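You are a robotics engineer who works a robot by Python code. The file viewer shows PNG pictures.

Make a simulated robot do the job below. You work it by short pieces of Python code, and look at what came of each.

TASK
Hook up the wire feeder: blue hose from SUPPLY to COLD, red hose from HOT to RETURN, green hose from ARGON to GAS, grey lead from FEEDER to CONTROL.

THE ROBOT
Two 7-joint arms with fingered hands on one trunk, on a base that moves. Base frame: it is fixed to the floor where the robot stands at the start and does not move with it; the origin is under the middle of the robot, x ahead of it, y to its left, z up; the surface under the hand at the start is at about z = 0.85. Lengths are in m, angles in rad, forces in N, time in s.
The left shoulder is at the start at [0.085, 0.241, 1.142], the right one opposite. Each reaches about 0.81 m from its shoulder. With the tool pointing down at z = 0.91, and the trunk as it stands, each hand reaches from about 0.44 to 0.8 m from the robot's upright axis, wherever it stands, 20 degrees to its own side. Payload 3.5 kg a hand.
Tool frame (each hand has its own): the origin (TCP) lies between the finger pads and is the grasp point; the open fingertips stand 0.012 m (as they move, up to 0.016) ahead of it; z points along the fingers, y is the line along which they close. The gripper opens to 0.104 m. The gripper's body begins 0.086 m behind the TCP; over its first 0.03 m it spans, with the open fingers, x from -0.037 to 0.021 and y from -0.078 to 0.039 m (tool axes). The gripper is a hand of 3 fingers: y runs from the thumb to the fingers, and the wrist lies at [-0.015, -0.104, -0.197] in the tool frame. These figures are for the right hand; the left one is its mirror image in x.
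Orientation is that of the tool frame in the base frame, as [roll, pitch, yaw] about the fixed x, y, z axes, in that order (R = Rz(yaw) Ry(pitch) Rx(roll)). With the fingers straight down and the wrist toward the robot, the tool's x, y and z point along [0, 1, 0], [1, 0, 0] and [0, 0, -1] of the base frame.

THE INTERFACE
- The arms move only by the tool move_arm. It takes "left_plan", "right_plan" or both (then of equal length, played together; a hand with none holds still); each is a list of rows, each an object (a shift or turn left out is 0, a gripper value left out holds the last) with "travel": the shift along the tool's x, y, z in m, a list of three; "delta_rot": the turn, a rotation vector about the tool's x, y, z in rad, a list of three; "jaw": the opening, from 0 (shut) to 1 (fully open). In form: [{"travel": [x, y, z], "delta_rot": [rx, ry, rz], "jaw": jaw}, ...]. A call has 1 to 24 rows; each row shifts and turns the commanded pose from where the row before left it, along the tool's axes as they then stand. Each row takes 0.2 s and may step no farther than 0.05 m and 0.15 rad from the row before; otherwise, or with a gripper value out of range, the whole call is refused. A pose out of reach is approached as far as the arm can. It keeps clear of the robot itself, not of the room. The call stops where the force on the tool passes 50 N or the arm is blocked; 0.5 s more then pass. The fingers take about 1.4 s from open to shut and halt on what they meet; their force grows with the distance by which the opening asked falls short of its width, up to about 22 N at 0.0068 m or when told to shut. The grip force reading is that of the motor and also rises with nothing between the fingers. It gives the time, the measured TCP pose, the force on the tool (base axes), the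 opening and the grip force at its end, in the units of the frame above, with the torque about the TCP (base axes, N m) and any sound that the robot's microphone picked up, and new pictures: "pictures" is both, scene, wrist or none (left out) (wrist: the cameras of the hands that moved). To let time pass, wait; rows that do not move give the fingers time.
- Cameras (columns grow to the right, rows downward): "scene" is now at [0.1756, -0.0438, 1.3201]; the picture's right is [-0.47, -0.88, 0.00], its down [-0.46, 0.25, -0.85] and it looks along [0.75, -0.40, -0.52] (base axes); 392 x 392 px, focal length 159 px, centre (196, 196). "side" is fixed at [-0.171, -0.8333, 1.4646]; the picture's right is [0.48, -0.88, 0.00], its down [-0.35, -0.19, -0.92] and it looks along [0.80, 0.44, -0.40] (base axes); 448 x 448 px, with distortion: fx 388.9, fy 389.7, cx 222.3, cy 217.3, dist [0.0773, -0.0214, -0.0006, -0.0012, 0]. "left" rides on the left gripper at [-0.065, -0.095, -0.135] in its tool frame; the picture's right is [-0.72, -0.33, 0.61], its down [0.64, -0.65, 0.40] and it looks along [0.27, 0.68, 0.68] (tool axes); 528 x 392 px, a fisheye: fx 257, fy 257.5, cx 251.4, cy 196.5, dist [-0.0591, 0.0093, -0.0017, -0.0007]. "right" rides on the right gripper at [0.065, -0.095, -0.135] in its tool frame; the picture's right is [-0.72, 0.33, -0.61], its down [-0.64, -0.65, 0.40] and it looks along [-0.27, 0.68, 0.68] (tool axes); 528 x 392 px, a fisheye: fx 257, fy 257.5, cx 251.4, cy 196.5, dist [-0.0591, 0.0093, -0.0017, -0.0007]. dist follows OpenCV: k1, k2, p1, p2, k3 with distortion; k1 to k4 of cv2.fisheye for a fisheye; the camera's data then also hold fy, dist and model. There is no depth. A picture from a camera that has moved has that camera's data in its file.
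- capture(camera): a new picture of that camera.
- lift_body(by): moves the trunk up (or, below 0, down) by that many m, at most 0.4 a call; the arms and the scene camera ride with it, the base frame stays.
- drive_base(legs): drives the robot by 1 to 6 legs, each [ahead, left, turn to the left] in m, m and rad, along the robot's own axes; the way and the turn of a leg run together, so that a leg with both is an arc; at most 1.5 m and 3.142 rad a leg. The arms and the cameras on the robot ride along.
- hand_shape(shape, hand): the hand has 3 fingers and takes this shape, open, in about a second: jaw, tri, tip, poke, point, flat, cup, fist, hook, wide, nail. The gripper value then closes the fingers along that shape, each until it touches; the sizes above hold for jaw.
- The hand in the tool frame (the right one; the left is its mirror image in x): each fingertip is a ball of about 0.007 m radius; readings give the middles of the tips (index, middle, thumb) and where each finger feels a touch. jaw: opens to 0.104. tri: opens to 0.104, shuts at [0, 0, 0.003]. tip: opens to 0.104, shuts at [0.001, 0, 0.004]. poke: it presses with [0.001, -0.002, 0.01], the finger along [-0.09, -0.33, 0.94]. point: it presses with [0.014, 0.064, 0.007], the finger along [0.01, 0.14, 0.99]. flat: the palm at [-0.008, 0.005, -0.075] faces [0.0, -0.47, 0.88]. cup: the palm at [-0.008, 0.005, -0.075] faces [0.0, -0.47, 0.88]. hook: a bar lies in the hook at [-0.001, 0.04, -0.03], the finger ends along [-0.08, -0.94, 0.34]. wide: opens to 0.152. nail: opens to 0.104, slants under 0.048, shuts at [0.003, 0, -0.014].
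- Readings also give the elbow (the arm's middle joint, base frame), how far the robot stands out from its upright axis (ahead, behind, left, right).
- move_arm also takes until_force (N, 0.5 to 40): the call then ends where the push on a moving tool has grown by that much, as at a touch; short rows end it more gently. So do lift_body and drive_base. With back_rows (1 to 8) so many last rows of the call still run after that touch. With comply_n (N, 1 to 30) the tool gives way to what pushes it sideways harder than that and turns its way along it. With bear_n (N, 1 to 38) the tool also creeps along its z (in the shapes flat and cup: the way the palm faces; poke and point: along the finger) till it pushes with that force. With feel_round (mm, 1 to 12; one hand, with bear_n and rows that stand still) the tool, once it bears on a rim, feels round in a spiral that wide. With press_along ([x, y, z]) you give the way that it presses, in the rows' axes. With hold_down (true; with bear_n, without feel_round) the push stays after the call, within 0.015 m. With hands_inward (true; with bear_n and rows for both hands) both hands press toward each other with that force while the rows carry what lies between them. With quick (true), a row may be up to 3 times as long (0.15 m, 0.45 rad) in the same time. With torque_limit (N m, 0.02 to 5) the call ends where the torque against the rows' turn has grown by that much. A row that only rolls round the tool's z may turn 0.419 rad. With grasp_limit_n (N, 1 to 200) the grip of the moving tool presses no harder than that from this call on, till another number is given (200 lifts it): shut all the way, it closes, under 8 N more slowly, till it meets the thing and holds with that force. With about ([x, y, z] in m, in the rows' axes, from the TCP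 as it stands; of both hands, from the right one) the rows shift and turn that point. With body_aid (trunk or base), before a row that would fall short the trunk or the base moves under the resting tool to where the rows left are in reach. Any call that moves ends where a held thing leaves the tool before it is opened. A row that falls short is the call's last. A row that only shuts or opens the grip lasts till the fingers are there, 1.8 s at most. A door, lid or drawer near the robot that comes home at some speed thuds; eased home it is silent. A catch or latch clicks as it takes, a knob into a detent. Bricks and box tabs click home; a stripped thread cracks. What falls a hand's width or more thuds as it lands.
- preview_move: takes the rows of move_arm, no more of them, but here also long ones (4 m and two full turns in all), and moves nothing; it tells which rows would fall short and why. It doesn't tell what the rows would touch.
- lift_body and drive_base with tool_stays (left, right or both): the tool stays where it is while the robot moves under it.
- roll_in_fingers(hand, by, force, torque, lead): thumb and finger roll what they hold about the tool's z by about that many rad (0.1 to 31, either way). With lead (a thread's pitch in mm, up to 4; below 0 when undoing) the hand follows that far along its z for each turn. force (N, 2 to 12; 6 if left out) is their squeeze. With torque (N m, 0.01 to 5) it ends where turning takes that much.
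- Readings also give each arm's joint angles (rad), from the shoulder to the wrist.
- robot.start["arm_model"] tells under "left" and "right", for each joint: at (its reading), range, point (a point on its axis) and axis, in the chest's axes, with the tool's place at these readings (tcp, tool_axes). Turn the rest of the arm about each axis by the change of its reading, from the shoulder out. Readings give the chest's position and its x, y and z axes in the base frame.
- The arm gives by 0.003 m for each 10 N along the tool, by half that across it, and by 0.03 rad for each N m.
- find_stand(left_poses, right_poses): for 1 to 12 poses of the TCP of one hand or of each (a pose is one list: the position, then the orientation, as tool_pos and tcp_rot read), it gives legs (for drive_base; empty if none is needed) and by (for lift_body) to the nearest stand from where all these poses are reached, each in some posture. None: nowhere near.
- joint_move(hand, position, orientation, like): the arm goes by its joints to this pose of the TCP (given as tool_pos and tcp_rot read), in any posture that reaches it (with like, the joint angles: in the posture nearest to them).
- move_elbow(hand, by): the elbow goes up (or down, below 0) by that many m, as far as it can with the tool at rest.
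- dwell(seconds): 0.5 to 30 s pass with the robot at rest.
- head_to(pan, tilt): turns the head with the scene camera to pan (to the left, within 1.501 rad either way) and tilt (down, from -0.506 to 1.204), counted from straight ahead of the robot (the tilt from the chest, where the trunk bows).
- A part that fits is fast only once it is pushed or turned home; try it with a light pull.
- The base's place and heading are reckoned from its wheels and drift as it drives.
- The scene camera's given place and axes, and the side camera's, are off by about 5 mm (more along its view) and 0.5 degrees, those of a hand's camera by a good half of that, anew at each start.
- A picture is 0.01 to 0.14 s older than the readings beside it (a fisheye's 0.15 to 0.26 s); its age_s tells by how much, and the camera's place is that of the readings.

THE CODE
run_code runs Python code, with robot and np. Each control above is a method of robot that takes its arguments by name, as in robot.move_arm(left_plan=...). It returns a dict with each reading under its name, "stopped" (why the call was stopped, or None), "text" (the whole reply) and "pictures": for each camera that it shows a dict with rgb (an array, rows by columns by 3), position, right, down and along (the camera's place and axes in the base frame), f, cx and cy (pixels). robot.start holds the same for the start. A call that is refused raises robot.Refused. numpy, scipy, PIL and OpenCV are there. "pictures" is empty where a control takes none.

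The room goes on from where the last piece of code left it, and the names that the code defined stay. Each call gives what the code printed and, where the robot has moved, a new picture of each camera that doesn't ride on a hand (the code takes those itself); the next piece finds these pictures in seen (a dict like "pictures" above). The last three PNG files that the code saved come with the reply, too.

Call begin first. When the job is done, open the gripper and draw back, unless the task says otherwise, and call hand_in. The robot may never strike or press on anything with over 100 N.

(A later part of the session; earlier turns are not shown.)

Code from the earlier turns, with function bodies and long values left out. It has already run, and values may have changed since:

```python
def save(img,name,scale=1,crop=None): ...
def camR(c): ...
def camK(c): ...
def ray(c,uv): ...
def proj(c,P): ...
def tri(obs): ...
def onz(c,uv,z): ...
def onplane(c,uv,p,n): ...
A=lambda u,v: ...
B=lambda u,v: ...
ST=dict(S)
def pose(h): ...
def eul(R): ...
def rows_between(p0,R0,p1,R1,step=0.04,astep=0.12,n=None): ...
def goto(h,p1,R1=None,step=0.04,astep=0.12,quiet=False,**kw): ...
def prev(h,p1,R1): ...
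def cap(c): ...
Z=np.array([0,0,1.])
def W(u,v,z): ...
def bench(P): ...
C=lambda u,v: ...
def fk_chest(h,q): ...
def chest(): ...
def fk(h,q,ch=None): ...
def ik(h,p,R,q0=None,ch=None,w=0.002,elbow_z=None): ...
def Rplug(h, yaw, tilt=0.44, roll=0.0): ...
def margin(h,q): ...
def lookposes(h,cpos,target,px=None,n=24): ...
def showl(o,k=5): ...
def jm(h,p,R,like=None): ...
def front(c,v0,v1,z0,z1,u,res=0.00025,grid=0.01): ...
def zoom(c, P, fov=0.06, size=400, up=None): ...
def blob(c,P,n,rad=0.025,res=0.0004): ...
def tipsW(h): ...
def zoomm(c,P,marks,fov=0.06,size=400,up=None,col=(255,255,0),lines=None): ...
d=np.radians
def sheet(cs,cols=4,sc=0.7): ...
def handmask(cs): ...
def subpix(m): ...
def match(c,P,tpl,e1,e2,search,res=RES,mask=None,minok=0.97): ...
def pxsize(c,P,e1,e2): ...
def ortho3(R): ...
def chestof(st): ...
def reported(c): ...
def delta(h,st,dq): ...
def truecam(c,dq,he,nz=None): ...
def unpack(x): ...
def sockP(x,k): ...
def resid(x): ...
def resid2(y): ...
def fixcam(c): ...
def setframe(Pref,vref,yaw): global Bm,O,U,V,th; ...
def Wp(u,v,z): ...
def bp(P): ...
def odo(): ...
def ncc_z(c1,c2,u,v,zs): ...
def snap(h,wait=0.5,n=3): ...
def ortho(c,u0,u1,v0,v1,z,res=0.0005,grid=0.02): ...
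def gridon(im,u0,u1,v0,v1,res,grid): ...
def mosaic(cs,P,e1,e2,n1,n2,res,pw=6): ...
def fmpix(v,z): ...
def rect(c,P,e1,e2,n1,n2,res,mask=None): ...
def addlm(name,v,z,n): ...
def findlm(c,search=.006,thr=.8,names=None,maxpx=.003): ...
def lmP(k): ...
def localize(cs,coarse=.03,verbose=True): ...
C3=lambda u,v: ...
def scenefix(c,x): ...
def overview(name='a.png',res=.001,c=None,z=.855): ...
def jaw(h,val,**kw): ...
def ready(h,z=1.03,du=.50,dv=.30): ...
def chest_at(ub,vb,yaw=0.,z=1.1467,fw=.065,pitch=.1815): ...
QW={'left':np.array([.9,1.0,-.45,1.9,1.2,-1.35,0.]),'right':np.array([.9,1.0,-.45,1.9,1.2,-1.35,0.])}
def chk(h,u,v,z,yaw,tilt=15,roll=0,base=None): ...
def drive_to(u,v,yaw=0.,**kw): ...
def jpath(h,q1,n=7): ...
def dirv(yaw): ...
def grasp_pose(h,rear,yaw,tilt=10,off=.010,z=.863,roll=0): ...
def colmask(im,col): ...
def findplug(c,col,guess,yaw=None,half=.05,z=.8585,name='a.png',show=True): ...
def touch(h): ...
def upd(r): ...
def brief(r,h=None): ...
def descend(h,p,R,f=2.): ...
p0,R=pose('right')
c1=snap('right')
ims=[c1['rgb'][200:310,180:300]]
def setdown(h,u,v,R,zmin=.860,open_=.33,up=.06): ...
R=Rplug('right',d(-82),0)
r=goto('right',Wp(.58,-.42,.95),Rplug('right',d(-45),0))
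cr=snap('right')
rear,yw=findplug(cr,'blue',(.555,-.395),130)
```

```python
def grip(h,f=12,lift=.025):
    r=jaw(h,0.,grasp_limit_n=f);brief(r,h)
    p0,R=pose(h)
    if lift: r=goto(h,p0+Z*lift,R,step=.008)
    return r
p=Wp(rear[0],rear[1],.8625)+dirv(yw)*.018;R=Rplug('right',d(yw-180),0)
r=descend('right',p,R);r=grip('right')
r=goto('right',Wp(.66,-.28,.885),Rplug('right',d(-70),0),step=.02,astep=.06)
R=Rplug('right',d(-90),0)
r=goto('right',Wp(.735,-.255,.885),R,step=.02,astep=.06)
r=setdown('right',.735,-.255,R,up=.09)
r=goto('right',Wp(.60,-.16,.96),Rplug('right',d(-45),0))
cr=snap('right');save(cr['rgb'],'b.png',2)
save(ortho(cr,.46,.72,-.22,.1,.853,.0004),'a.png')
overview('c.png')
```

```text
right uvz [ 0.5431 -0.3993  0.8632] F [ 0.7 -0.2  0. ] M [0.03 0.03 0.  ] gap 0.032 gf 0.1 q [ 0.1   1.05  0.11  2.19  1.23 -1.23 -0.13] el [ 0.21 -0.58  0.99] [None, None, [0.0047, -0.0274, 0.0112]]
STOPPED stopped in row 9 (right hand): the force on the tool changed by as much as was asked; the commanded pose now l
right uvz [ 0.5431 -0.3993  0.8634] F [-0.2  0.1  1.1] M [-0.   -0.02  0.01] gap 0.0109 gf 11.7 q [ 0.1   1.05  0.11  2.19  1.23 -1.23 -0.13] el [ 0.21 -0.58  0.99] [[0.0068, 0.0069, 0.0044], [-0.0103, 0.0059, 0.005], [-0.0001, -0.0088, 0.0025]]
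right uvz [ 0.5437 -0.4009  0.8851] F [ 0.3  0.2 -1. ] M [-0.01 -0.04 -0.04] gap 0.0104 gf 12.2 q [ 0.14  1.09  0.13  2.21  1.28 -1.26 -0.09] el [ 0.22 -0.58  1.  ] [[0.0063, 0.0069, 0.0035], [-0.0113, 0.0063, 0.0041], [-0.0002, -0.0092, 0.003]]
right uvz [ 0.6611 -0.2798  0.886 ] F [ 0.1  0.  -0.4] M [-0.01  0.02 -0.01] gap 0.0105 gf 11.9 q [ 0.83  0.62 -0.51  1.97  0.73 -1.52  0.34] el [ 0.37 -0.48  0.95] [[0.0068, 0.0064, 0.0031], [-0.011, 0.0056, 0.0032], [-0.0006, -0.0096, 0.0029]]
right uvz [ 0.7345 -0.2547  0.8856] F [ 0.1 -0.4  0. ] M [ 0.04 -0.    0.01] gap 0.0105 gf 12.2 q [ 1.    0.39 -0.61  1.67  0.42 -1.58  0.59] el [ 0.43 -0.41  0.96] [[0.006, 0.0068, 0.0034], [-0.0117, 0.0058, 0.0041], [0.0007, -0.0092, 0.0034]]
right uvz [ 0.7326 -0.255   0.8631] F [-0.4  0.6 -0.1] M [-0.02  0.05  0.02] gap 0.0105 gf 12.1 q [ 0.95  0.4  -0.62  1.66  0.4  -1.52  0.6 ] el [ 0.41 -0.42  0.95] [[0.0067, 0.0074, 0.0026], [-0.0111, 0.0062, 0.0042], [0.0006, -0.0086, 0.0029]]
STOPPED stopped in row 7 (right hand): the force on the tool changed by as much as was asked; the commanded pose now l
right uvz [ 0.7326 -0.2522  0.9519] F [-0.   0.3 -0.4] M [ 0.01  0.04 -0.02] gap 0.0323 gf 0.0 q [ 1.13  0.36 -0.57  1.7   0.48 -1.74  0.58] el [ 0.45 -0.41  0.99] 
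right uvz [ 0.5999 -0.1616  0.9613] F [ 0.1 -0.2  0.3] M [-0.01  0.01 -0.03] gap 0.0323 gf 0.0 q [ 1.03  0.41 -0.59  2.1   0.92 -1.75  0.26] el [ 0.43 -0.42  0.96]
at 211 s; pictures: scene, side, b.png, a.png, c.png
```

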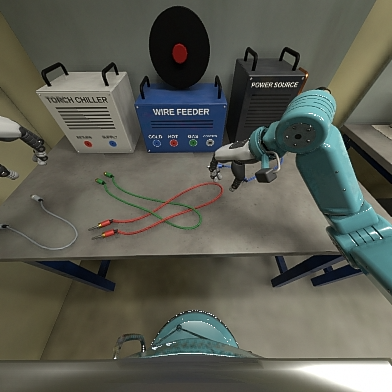

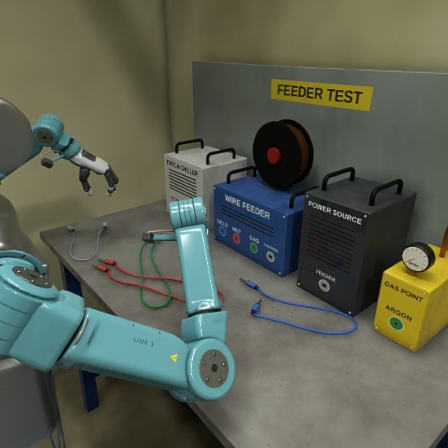

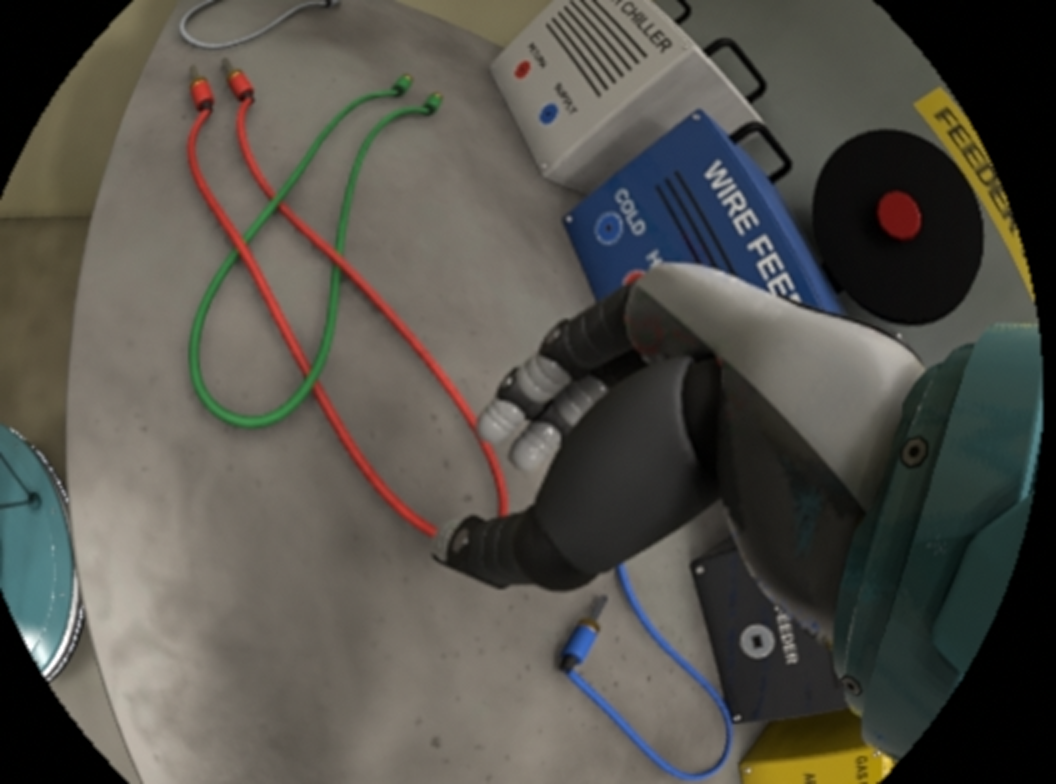

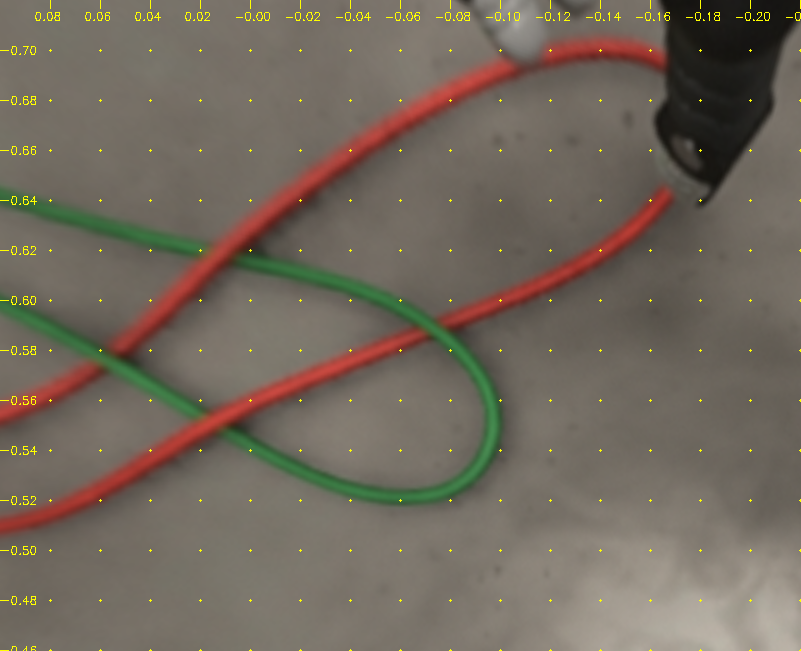

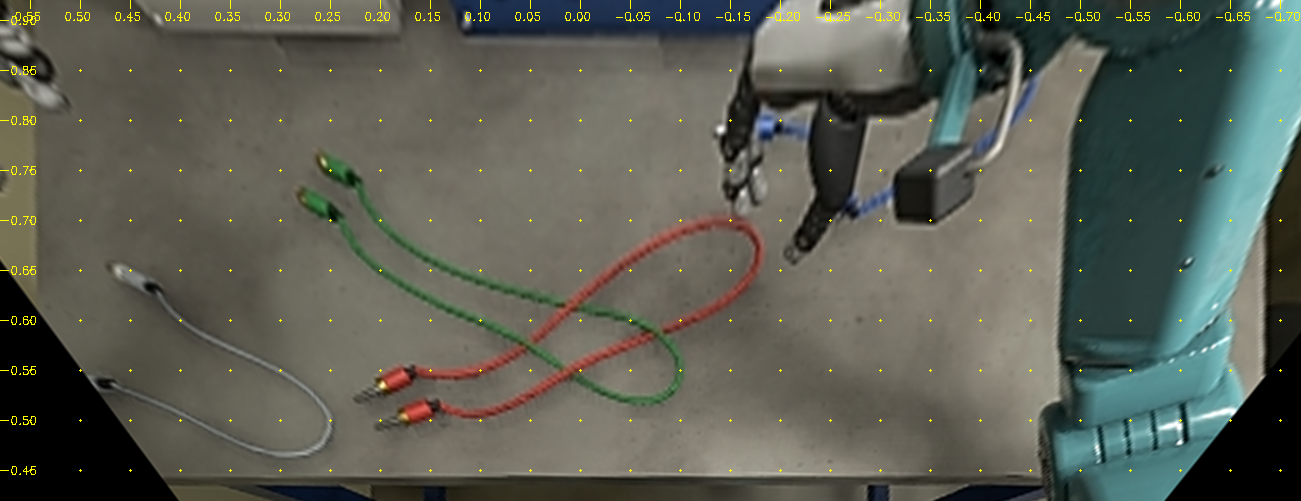

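```python
r=ready('right',z=1.08,du=.45,dv=.36)
r=upd(robot.lift_body(by=0.15));brief(r);print(bp(ST['chest position']),odo(),ST['chest axes'],ST['trunk travel left (down, up)'])
cp,cR_=chest();FW=float(bp(cp)[0]-odo()[0]);PIT=float(np.arcsin(-cR_[2,0]));CZ=float(cp[2]);print(FW,PIT,CZ)
def chk(h,u,v,z,yaw,tilt=0,roll=0,base=None,q0=None,hi=True):
    ch=None if base is None else (chest_at(base[0],base[1],base[2] if len(base)>2 else 0,CZ,FW,PIT) if hi else chest_at(*base))
    q,e,ea,el,wr=ik(h,Wp(u,v,z),Rplug(h,d(yaw),d(tilt),d(roll)),QW[h] if q0 is None else q0,ch)
    print(h,(u,v,z,yaw),'base',base,'q',q.round(2),'err %.3f %.3f'%(e,ea),'marg %.2f'%margin(h,q),'el',bp(el).round(2));return q
for base in [(.2,-.07),(.15,-.07)]:
    chk('left',.503,.15,.864,108,base=base);chk('left',.74,.08,.864,50,base=base);q=chk('left',.712,.257,.864,60,base=base);q=chk('left',.55,.1,.92,130,base=base,q0=q);q=chk('left',.52,-.1,.92,160,base=base,q0=q)
q=chk('left',.55,-.2,.9,180,base=(.15,-.35),q0=q);q=chk('left',.6,-.45,.864,200,base=(.15,-.5),q0=q)
q=chk('right',.712,.257,.864,-120,base=(.25,.2));q=chk('right',.712,.257,.864,-120,base=(.25,.1,.5))
```

```text
right uvz [ 0.5704 -0.4294  1.0814] F [0.4 0.3 0.9] M [-0.01 -0.03  0.01] gap 0.0323 gf 0.1 q [ 1.09  1.18 -0.22  2.16  1.38 -1.72  0.08] el [ 0.31 -0.59  1.09] 
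left uvz [0.5729 0.2786 1.199 ] F [ 0.2 -0.2 -0.3] M [ 0.02  0.02 -0.01] gap 0.0337 gf 0.1 q [ 0.98  1.18 -0.36  2.11  1.28 -1.6   0.08] el [0.29 0.44 1.23] 
right uvz [ 0.5704 -0.4311  1.2282] F [-0.1 -1.1 -0.2] M [0.03 0.02 0.02] gap 0.0323 gf 0.1 q [ 1.11  1.11 -0.39  2.02  1.3  -1.69  0.02] el [ 0.3  -0.58  1.24] 
[ 0.1474 -0.0704  1.2897] [ 0.1192 -0.0718 -0.0171] [[0.9197, -0.3861, -0.071], [0.3871, 0.9221, 0.0], [0.0654, -0.0275, 0.9975]] [-0.385, 0.369]
0.028206572919436387 0.07105978755796495 1.2897
left (0.503, 0.15, 0.864, 108) base (0.2, -0.07) q [-0.15  0.66 -0.64  2.36 -0.23 -1.49  1.18] err 0.000 0.000 marg 0.15 el [0.22 0.34 1.04]
left (0.74, 0.08, 0.864, 50) base (0.2, -0.07) q [ 0.7   0.49 -0.8   1.41  0.84 -0.95 -0.15] err 0.000 0.000 marg 0.89 el [0.43 0.29 1.08]
left (0.712, 0.257, 0.864, 60) base (0.2, -0.07) q [ 0.5   0.84 -0.59  1.47  1.09 -0.85 -0.29] err 0.000 0.000 marg 1.04 el [0.36 0.38 1.1 ]
left (0.55, 0.1, 0.92, 130) base (0.2, -0.07) q [ 0.09  0.2  -0.65  2.26 -0.5  -1.96  1.12] err 0.000 0.000 marg 0.05 el [0.28 0.21 0.99]
left (0.52, -0.1, 0.92, 160) base (0.2, -0.07) q [ 0.03 -0.38 -0.84  1.69 -0.98 -1.99  1.68] err 0.035 0.125 marg 0.02 el [0.26 0.04 1.02]
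left (0.503, 0.15, 0.864, 108) base (0.15, -0.07) q [ 0.01  0.63 -0.64  2.24 -0.13 -1.49  1.13] err 0.000 0.000 marg 0.27 el [0.21 0.33 1.03]
left (0.74, 0.08, 0.864, 50) base (0.15, -0.07) q [ 0.83  0.37 -0.79  1.11  0.93 -0.91 -0.32] err 0.000 0.000 marg 0.77 el [0.41 0.26 1.09]
left (0.712, 0.257, 0.864, 60) base (0.15, -0.07) q [ 0.67  0.7  -0.61  1.21  1.12 -0.89 -0.44] err 0.000 0.000 marg 1.10 el [0.35 0.35 1.1 ]
left (0.55, 0.1, 0.92, 130) base (0.15, -0.07) q [ 0.22  0.17 -0.6   2.11 -0.42 -1.92  1.11] err 0.000 0.000 marg 0.09 el [0.27 0.21 1.  ]
left (0.52, -0.1, 0.92, 160) base (0.15, -0.07) q [ 0.24 -0.38 -0.78  1.52 -0.82 -1.99  1.72] err 0.034 0.120 marg 0.02 el [0.27 0.04 1.02]
left (0.55, -0.2, 0.9, 180) base (0.15, -0.35) q [ 0.24 -0.38 -0.28  1.67 -1.03 -1.99  1.53] err 0.004 0.013 marg 0.02 el [ 0.27 -0.23  1.02]
left (0.6, -0.45, 0.864, 200) base (0.15, -0.5) q [ 0.93 -0.38 -0.75  0.54  0.02 -1.99  2.58] err 0.009 0.012 marg 0.02 el [ 0.42 -0.39  1.13]
right (0.712, 0.257, 0.864, -120) base (0.25, 0.2) q [ 0.74 -0.2  -1.17  1.18 -0.11 -1.69  1.61] err 0.000 0.000 marg 0.20 el [0.49 0.05 1.07]
right (0.712, 0.257, 0.864, -120) base (0.25, 0.1, 0.5) q [ 0.7   0.02 -0.99  1.33 -0.1  -1.9   1.83] err 0.000 0.000 marg 0.10 el [0.57 0.02 1.05]
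at 216 s; pictures: scene, side
```

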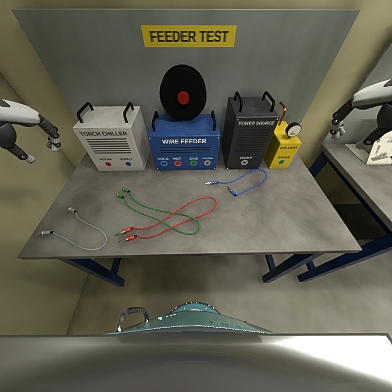

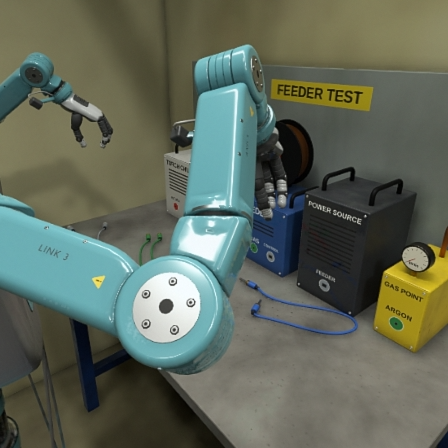

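```python
def hover(h,col,guess,yaw,side='pinky',tilt=0,j=.30,z=.95,back=.0,name='a.png'):
    R=Rplug(h,d(yaw if side=='pinky' else yaw-180),d(tilt))
    sg=1 if h=='left' else -1
    p=Wp(guess[0],guess[1],z)+R[:,0]*sg*(.02+back)*np.array([1,1,0])
    r=goto(h,p,R)
    if abs(ST[h+'_finger_gap']-j*.104)>.005: jaw(h,j)
    c=snap(h);res_=findplug(c,col,guess,yaw,name=name) if col!='grey' else None
    return c,res_
r=drive_to(.15,-.07)
cl,(rear,yw)=hover('left','red',(.503,.155),108)
cr=snap('right',0);localize([cl,cr]);rear,yw=findplug(cl,'red',(.503,.155),108)
save(cl['rgb'],'b.png',2)
```

```text
left uvz [0.5999 0.2805 1.2009] F [-0.3  0.7 -0.5] M [ 0.02 -0.05 -0.02] gap 0.0337 gf 0.1 q [ 0.98  1.18 -0.36  2.1   1.28 -1.6   0.08] el [0.32 0.44 1.23] 
right uvz [ 0.599  -0.4288  1.23  ] F [-0.4 -0.6  0.6] M [ 0.02 -0.02 -0.03] gap 0.0323 gf 0.0 q [ 1.12  1.11 -0.39  2.02  1.3  -1.69  0.02] el [ 0.33 -0.58  1.24] 
base [ 0.1511 -0.0667 -0.0171]
left uvz [0.5343 0.208  1.0331] F [0.3 0.1 0. ] M [ 0.03 -0.01  0.02] gap 0.0337 gf 0.1 q [ 0.47  1.11 -0.55  2.51  0.6  -1.61  1.03] el [0.29 0.44 1.16] 
{'left hand out of reach, approached as far as the arm can': 'row 6 (row 6: joint 4 at its end (1 is at the shoulder); short by 0.024 m and 0.07 rad)'}
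red rear [0.5113 0.15  ] yaw 110.1 score 0.82
loc n 12 shift [ 0.0012 -0.0011] dyaw -0.0005 med px 0.21 sd [0.0005 0.0003 0.0018]
loc n 20 shift [-0.0001 -0.0005] dyaw -0.0002 med px 0.08 sd [0.0004 0.0002 0.0019]
red rear [0.5101 0.1516] yaw 110.4 score 0.82
at 220 s; pictures: scene, side, a.png, b.png
```

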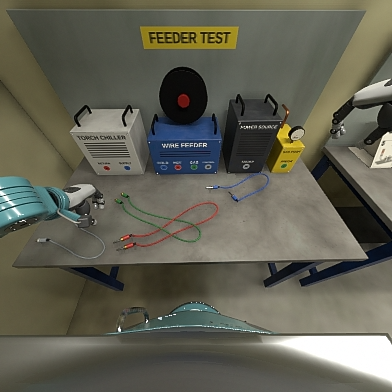

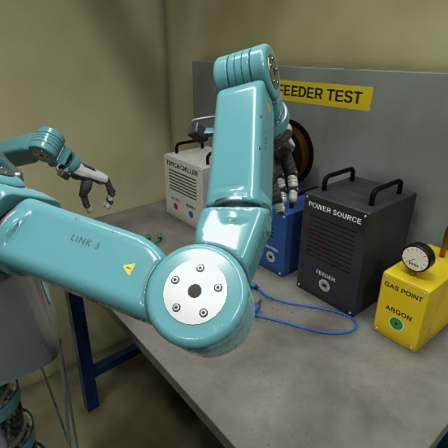

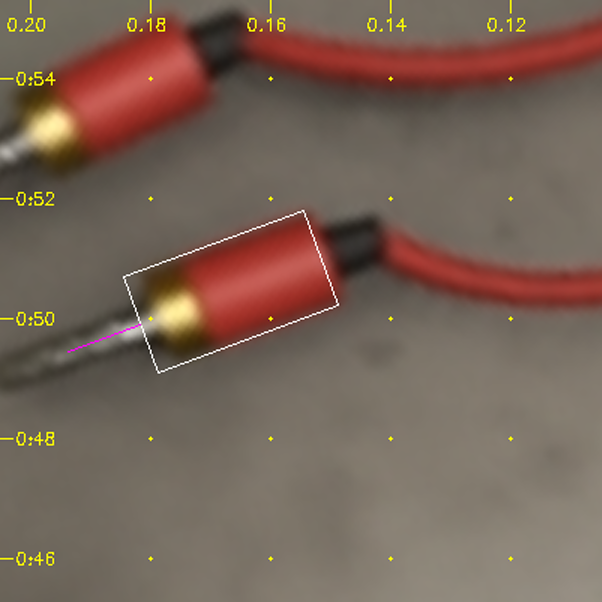

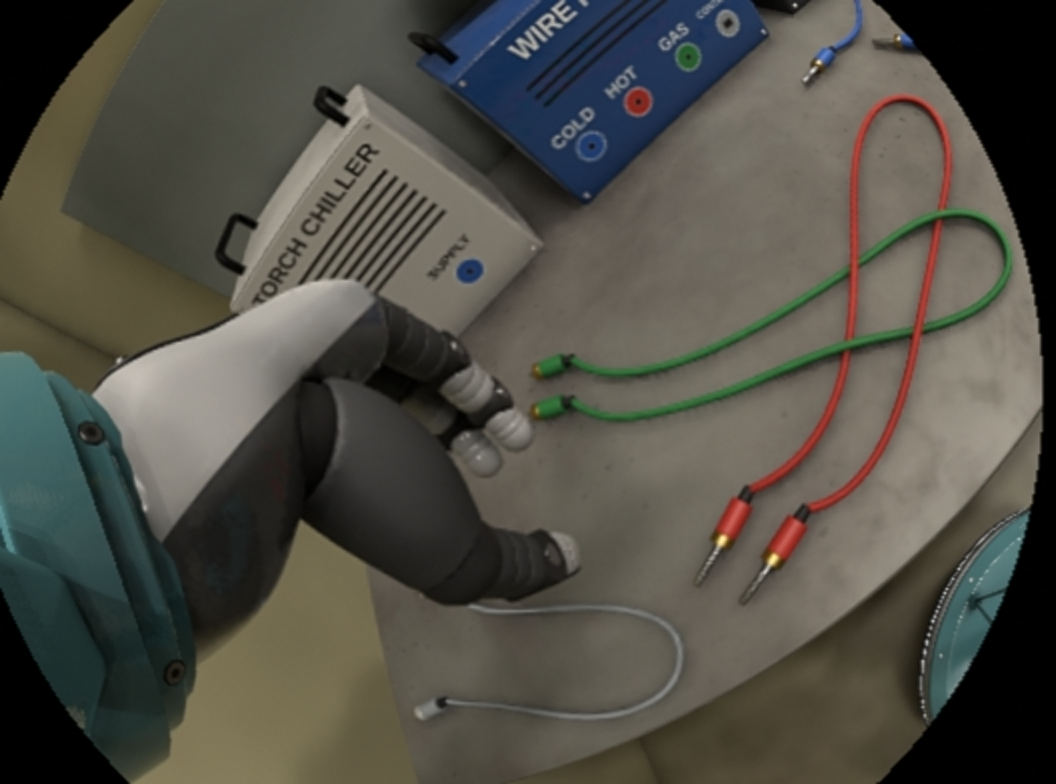

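```python
r=goto('left',Wp(.535,.20,.93),Rplug('left',d(105),0))
jaw('left',.25)
cl=snap('left');rear,yw=findplug(cl,'red',(.503,.16),110)
R=Rplug('left',d(yw),0);p=Wp(rear[0],rear[1],.8625)+dirv(yw)*.010-R[:,1]*.002
r=descend('left',p,R);cl=snap('left');save(cl['rgb'],'b.png',3,(130,130,400,330))
```

```text
left uvz [0.5346 0.2014 0.9281] F [-0.3 -0.1  0.6] M [ 0.    0.02 -0.02] gap 0.0337 gf 0.0 q [ 0.25  0.97 -0.66  2.33  0.25 -1.48  1.23] el [0.26 0.41 1.11] 
red rear [0.5096 0.1534] yaw 110.1 score 0.82
left uvz [0.5058 0.161  0.8669] F [ 1.6  0.  -0.4] M [-0.   -0.02  0.03] gap 0.0245 gf 0.0 q [ 0.18  0.79 -0.83  2.25 -0.04 -1.53  1.37] el [0.25 0.37 1.07] [None, [0.0121, 0.0372, 0.002], None]
STOPPED stopped in row 3 (left hand): the force on the tool changed by as much as was asked; the commanded pose now li
at 226 s; pictures: scene, side, a.png, b.png
```

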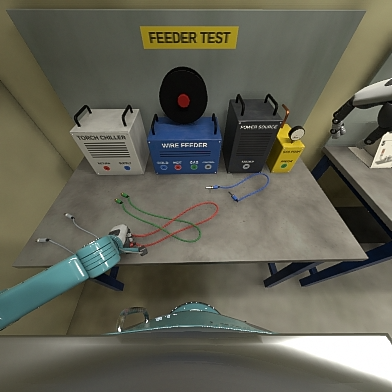

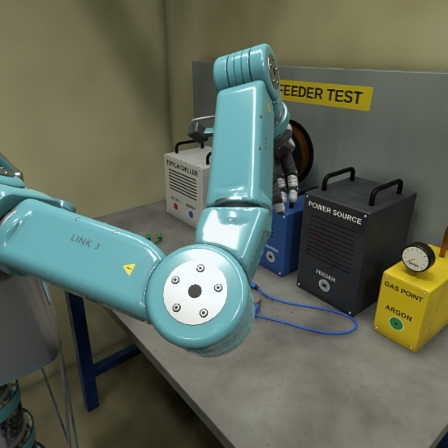

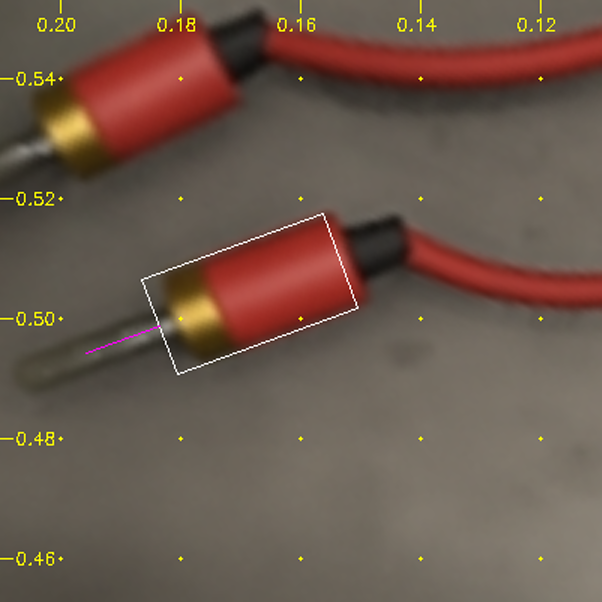

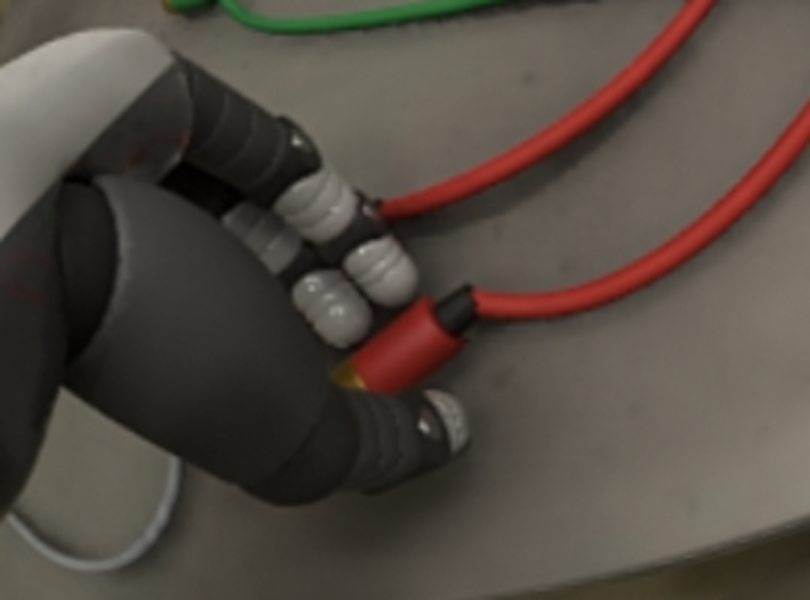

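```python
p0,R=pose('left')
r=goto('left',p0-R[:,1]*.008,R,step=.003)
p0,_=pose('left');p0[2]=.859
r=goto('left',p0,R,step=.0015,until_force=2)
cl=snap('left');save(cl['rgb'],'b.png',3,(130,130,400,330))
```

```text
left uvz [0.4969 0.1593 0.8663] F [ 0.6  0.2 -0.3] M [-0.03  0.02 -0.04] gap 0.0247 gf 0.0 q [ 0.16  0.79 -0.84  2.27 -0.06 -1.55  1.38] el [0.24 0.37 1.06] 
left uvz [0.4966 0.1593 0.8628] F [ 0.5 -0.4 -0.1] M [ 0.01 -0.03  0.03] gap 0.0249 gf 0.0 q [ 0.16  0.79 -0.84  2.26 -0.06 -1.53  1.38] el [0.24 0.37 1.06] 
STOPPED stopped in row 5 (left hand): the force on the tool changed by as much as was asked; the commanded pose now li
at 229 s; pictures: scene, side, b.png
```

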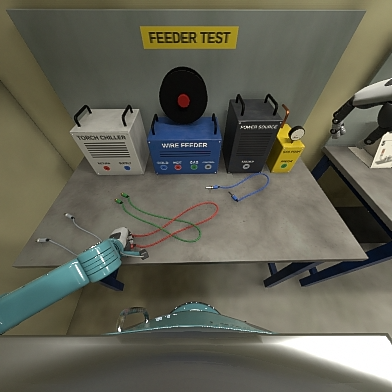

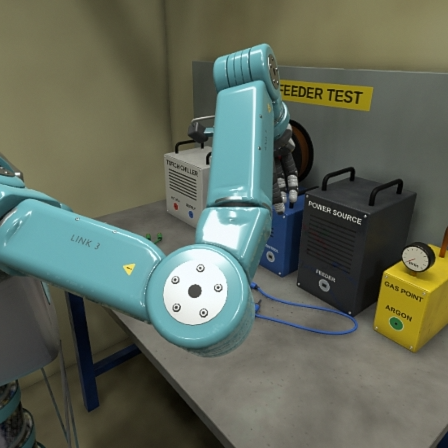

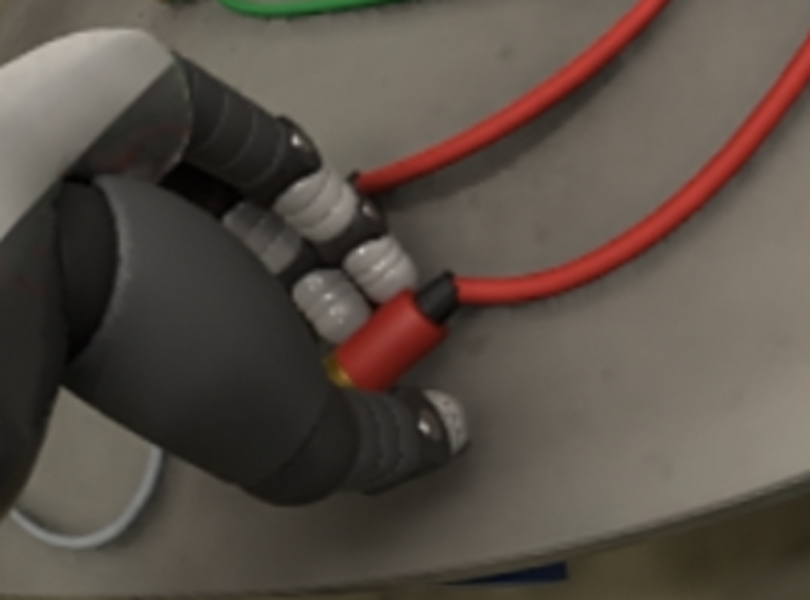

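```python
r=grip('left',lift=.04)
r=goto('left',Wp(.60,.15,.92),Rplug('left',d(90),0),step=.02,astep=.06)
R=Rplug('left',d(60),0)
r=goto('left',Wp(.70,.11,.91),R,step=.02,astep=.06)
r=goto('left',Wp(.74,.075,.895),R,step=.02,astep=.06)
cl=snap('left');save(cl['rgb'],'b.png',2);overview('a.png')
```

```text
left uvz [0.4966 0.1591 0.8633] F [-0.1  0.   0.8] M [-0.07  0.01  0.03] gap 0.0091 gf 3.1 q [ 0.16  0.79 -0.84  2.26 -0.06 -1.54  1.38] el [0.24 0.37 1.06] [[-0.006, 0.0072, 0.0052], [0.0101, 0.007, 0.0056], [-0.0001, -0.0112, 0.007]]
left uvz [0.4979 0.1574 0.9026] F [ 0.6 -0.9 -0.1] M [ 0.01  0.01 -0.02] gap 0.011 gf 12.8 q [ 0.2   0.8  -0.79  2.37  0.   -1.66  1.34] el [0.25 0.38 1.07] [[-0.0069, 0.0081, 0.0038], [0.0113, 0.007, 0.004], [-0.0003, -0.0075, 0.0035]]
left uvz [0.5993 0.1501 0.9194] F [-0.4  0.5 -0.7] M [-0.   -0.04 -0.02] gap 0.0109 gf 12.3 q [ 0.48  0.8  -0.77  2.09  0.34 -1.35  0.95] el [0.31 0.37 1.09] [[-0.0069, 0.0083, 0.0038], [0.0107, 0.009, 0.005], [0.0009, -0.008, 0.0039]]
left uvz [0.7001 0.1099 0.9124] F [-0.3 -0.1 -0.6] M [-0.01 -0.02  0.01] gap 0.0109 gf 11.6 q [ 0.79  0.64 -0.88  1.56  0.82 -0.99  0.18] el [0.38 0.33 1.11] [[-0.0061, 0.0076, 0.0043], [0.0107, 0.007, 0.0041], [0.0004, -0.0074, 0.0037]]
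left uvz [0.7398 0.0753 0.8942] F [ 0.2 -0.6 -0.7] M [-0.   -0.04 -0.03] gap 0.0109 gf 12.5 q [ 0.88  0.46 -0.92  1.28  0.8  -0.95  0.1 ] el [0.42 0.28 1.11] [[-0.006, 0.0082, 0.0044], [0.0111, 0.0088, 0.0041], [0.0, -0.009, 0.0041]]
at 237 s; pictures: scene, side, b.png, a.png
```

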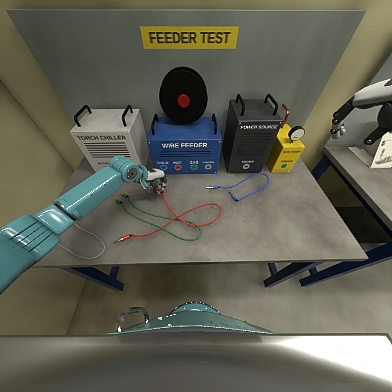

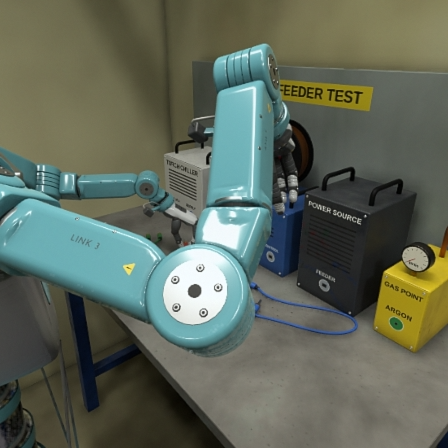

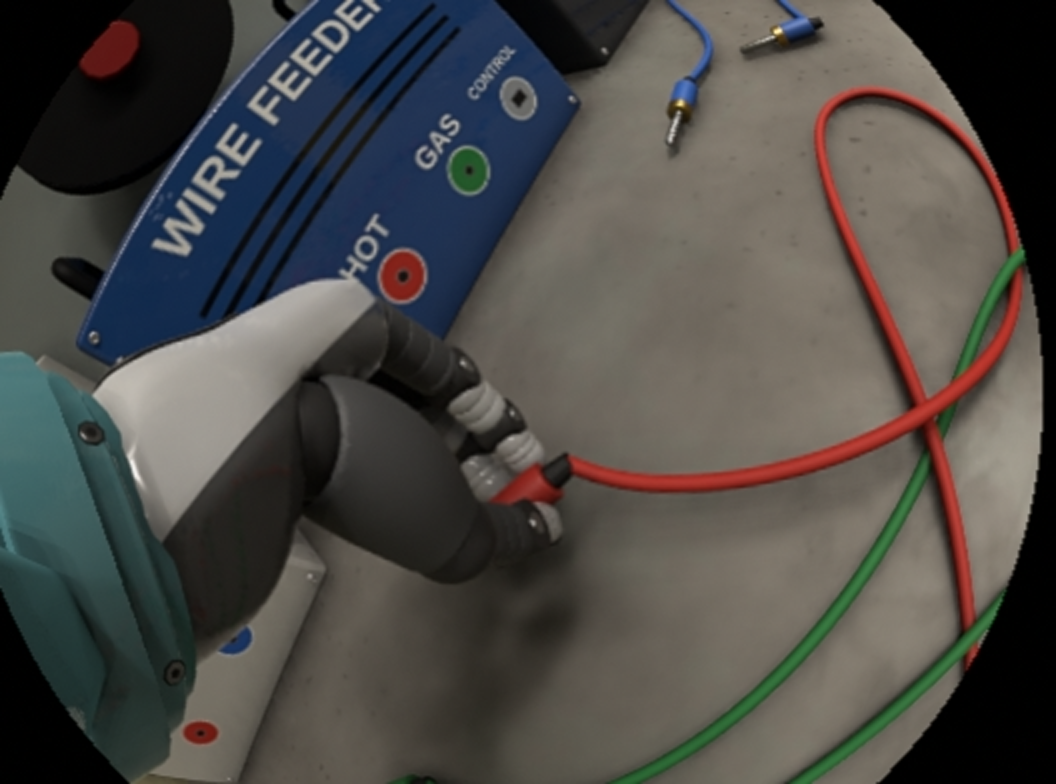

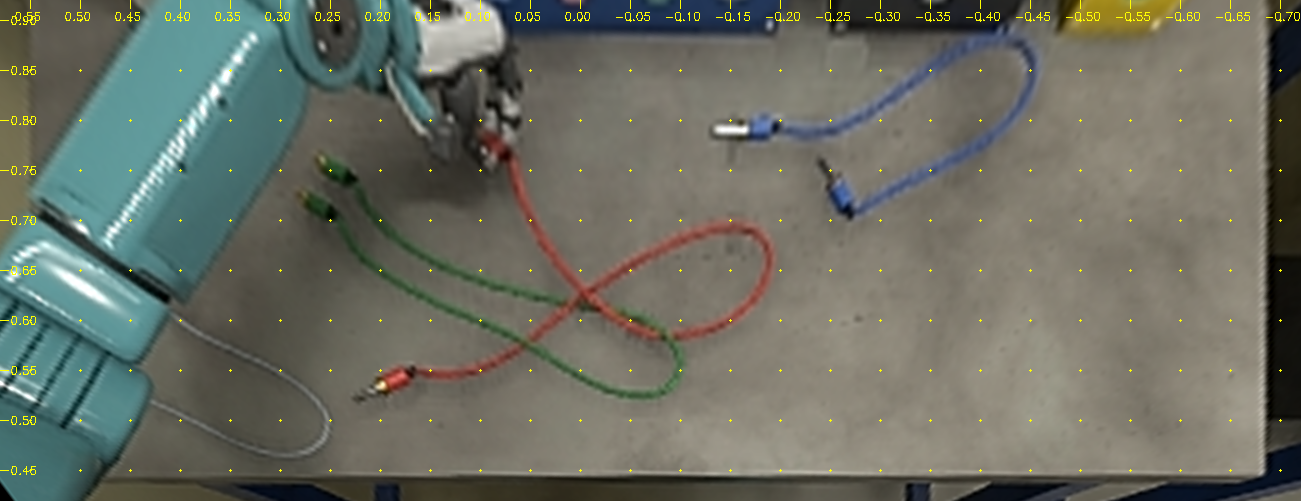

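```python
r=setdown('left',.74,.075,R,up=.08)
cl,(rear,yw)=hover('left','green',(.712,.257),60,j=.25)
save(cl['rgb'],'b.png',2);overview('c.png')
```

```text
left uvz [0.7388 0.0723 0.8631] F [-0.3  0.7  0.8] M [-0.    0.03 -0.02] gap 0.0105 gf 11.4 q [ 0.84  0.42 -0.92  1.2   0.78 -0.87  0.07] el [0.41 0.27 1.09] [[-0.0066, 0.0066, 0.0034], [0.0109, 0.0071, 0.0036], [0.0015, -0.0089, 0.0039]]
STOPPED stopped in row 6 (left hand): the force on the tool changed by as much as was asked; the commanded pose now li
left uvz [0.7392 0.0712 0.9418] F [-0.2 -1.2  0.4] M [-0.04  0.01 -0.01] gap 0.0329 gf 0.0 q [ 0.92  0.48 -0.88  1.4   0.8  -1.07  0.16] el [0.42 0.29 1.12] 
left uvz [0.7222 0.2747 0.9508] F [0.2 0.4 0.3] M [ 0.01  0.04 -0.05] gap 0.0329 gf 0.2 q [ 0.82  0.86 -0.69  1.34  1.24 -1.01 -0.32] el [0.36 0.39 1.15] 
green rear [0.7041 0.2484] yaw 63.1 score 1.32
at 247 s; pictures: scene, side, a.png, b.png, c.png
```

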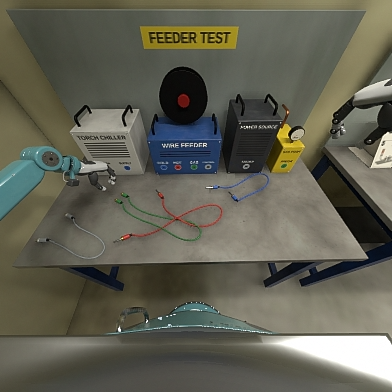

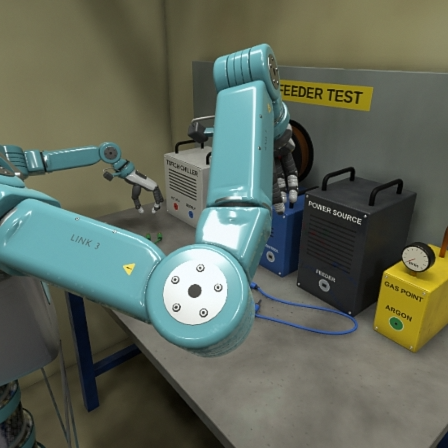

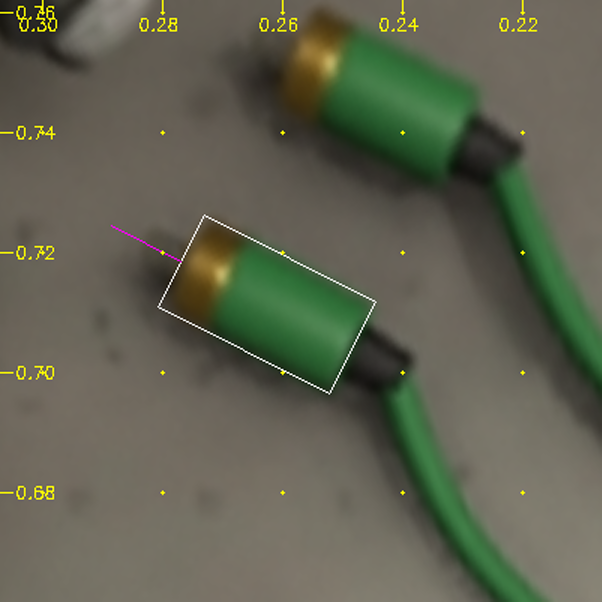

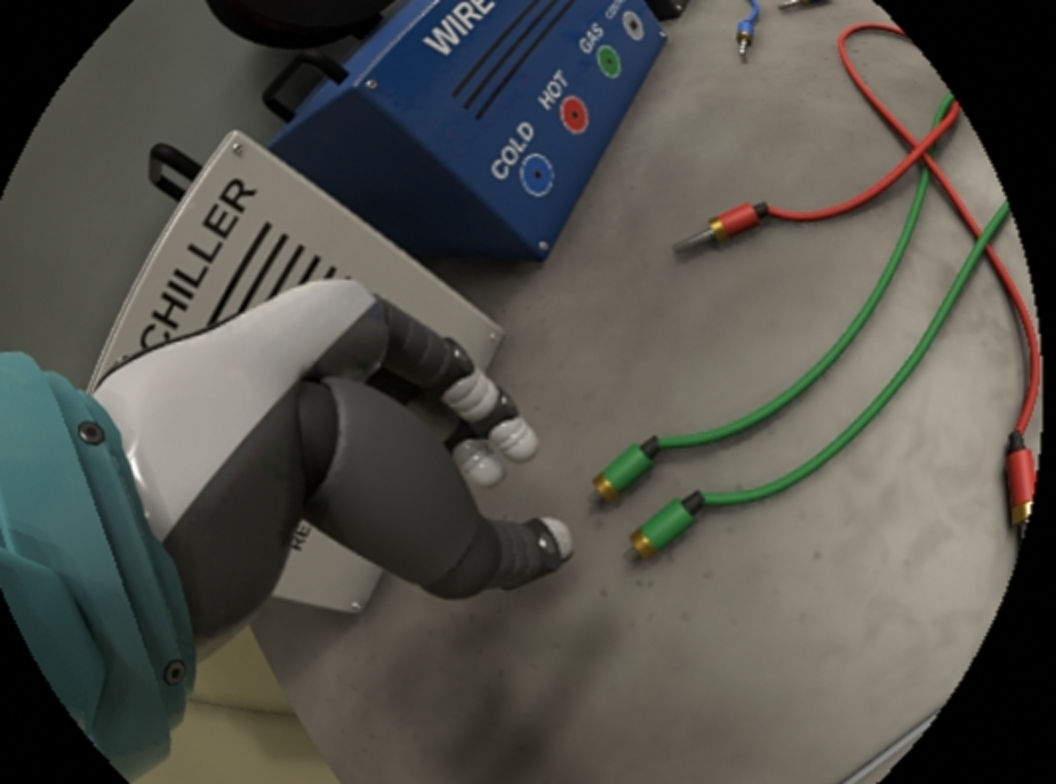

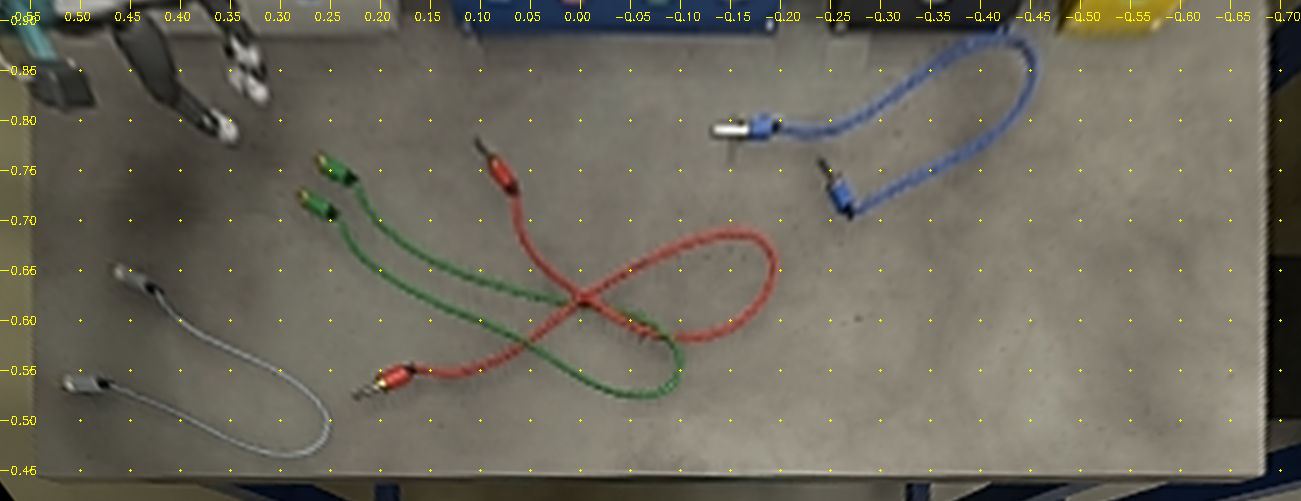

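```python
def descend2(h,p,R,shift=.006):
    goto(h,p+Z*.035,R,quiet=True);goto(h,p+Z*.0075,R,step=.01,quiet=True)
    goto(h,p+Z*.006-R[:,1]*shift,R,step=.003,quiet=True);upd(robot.dwell(seconds=.5))
    return goto(h,p-Z*.004-R[:,1]*shift,R,step=.0015,until_force=2)
R=Rplug('left',d(yw),0);p=Wp(rear[0],rear[1],.8625)+dirv(yw)*.010-R[:,1]*.001
r=descend2('left',p,R)
assert ST['left_tool_pos'][2]<.8648
r=grip('left',lift=.04)
assert ST['left_finger_gap']>.007
r=goto('left',Wp(.66,.20,1.0),Rplug('left',d(45),d(15)),step=.025,astep=.08)
r=goto('left',Wp(.60,.06,1.12),Rplug('left',d(10),d(35)),step=.025,astep=.08)
r=goto('left',Wp(.57,-.06,1.15),Rplug('left',d(-20),d(40)),step=.025,astep=.08)
cl=snap('left');save(cl['rgb'],'b.png',2);save(snap('scene',0)['rgb'],'a.png',4,(60,100,330,290))
```

```text
left uvz [0.7023 0.2608 0.8617] F [-0.1 -0.   0.2] M [ 0.   -0.01  0.  ] gap 0.0273 gf 0.0 q [ 0.67  0.8  -0.75  1.29  1.15 -0.79 -0.27] el [0.35 0.38 1.12] [None, None, [-0.0037, -0.0242, 0.0126]]
STOPPED stopped in row 7 (left hand): the force on the tool changed by as much as was asked; the commanded pose now li
left uvz [0.7023 0.2608 0.862 ] F [ 0.  -0.3  0.6] M [ 0.02 -0.01 -0.01] gap 0.0155 gf 0.1 q [ 0.67  0.8  -0.74  1.29  1.15 -0.79 -0.27] el [0.35 0.38 1.11] [[-0.0084, 0.0105, 0.0091], None, [-0.0005, -0.009, 0.0036]]
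left uvz [0.7033 0.2623 0.9033] F [-0.4 -0.7 -0.4] M [0.01 0.01 0.  ] gap 0.0089 gf 11.9 q [ 0.7   0.86 -0.72  1.4   1.14 -0.88 -0.2 ] el [0.34 0.39 1.13] [[-0.0067, 0.0063, 0.0054], [0.0117, 0.008, 0.004], [0.0004, -0.0105, 0.0037]]
left uvz [0.6599 0.1998 0.9982] F [-0.4  0.4  0.2] M [-0.01 -0.03 -0.05] gap 0.0088 gf 11.5 q [ 0.75  0.98 -0.75  1.92  0.96 -1.07 -0.12] el [0.34 0.41 1.16] [[-0.0061, 0.0053, 0.0044], [0.0106, 0.0055, 0.0043], [0.0, -0.0095, 0.0053]]
left uvz [0.5985 0.0574 1.1189] F [ 0.  -0.6 -0.3] M [ 0.02 -0.01  0.  ] gap 0.0089 gf 12.4 q [ 0.99  0.84 -0.83  2.34  0.97 -1.27 -0.33] el [0.39 0.38 1.17] [[-0.0063, 0.0066, 0.0055], [0.0122, 0.006, 0.0046], [-0.0016, -0.0097, 0.0038]]
left uvz [ 0.5681 -0.0569  1.1522] F [-1.  -0.2  0.9] M [ 0.   -0.03 -0.01] gap 0.0084 gf 11.8 q [ 1.14  0.59 -0.91  2.21  1.22 -1.21 -0.72] el [0.44 0.32 1.18] [[-0.0068, 0.0047, 0.0047], [0.0106, 0.0056, 0.0042], [-0.0007, -0.01, 0.0039]]
at 261 s; pictures: scene, side, b.png, a.png
```

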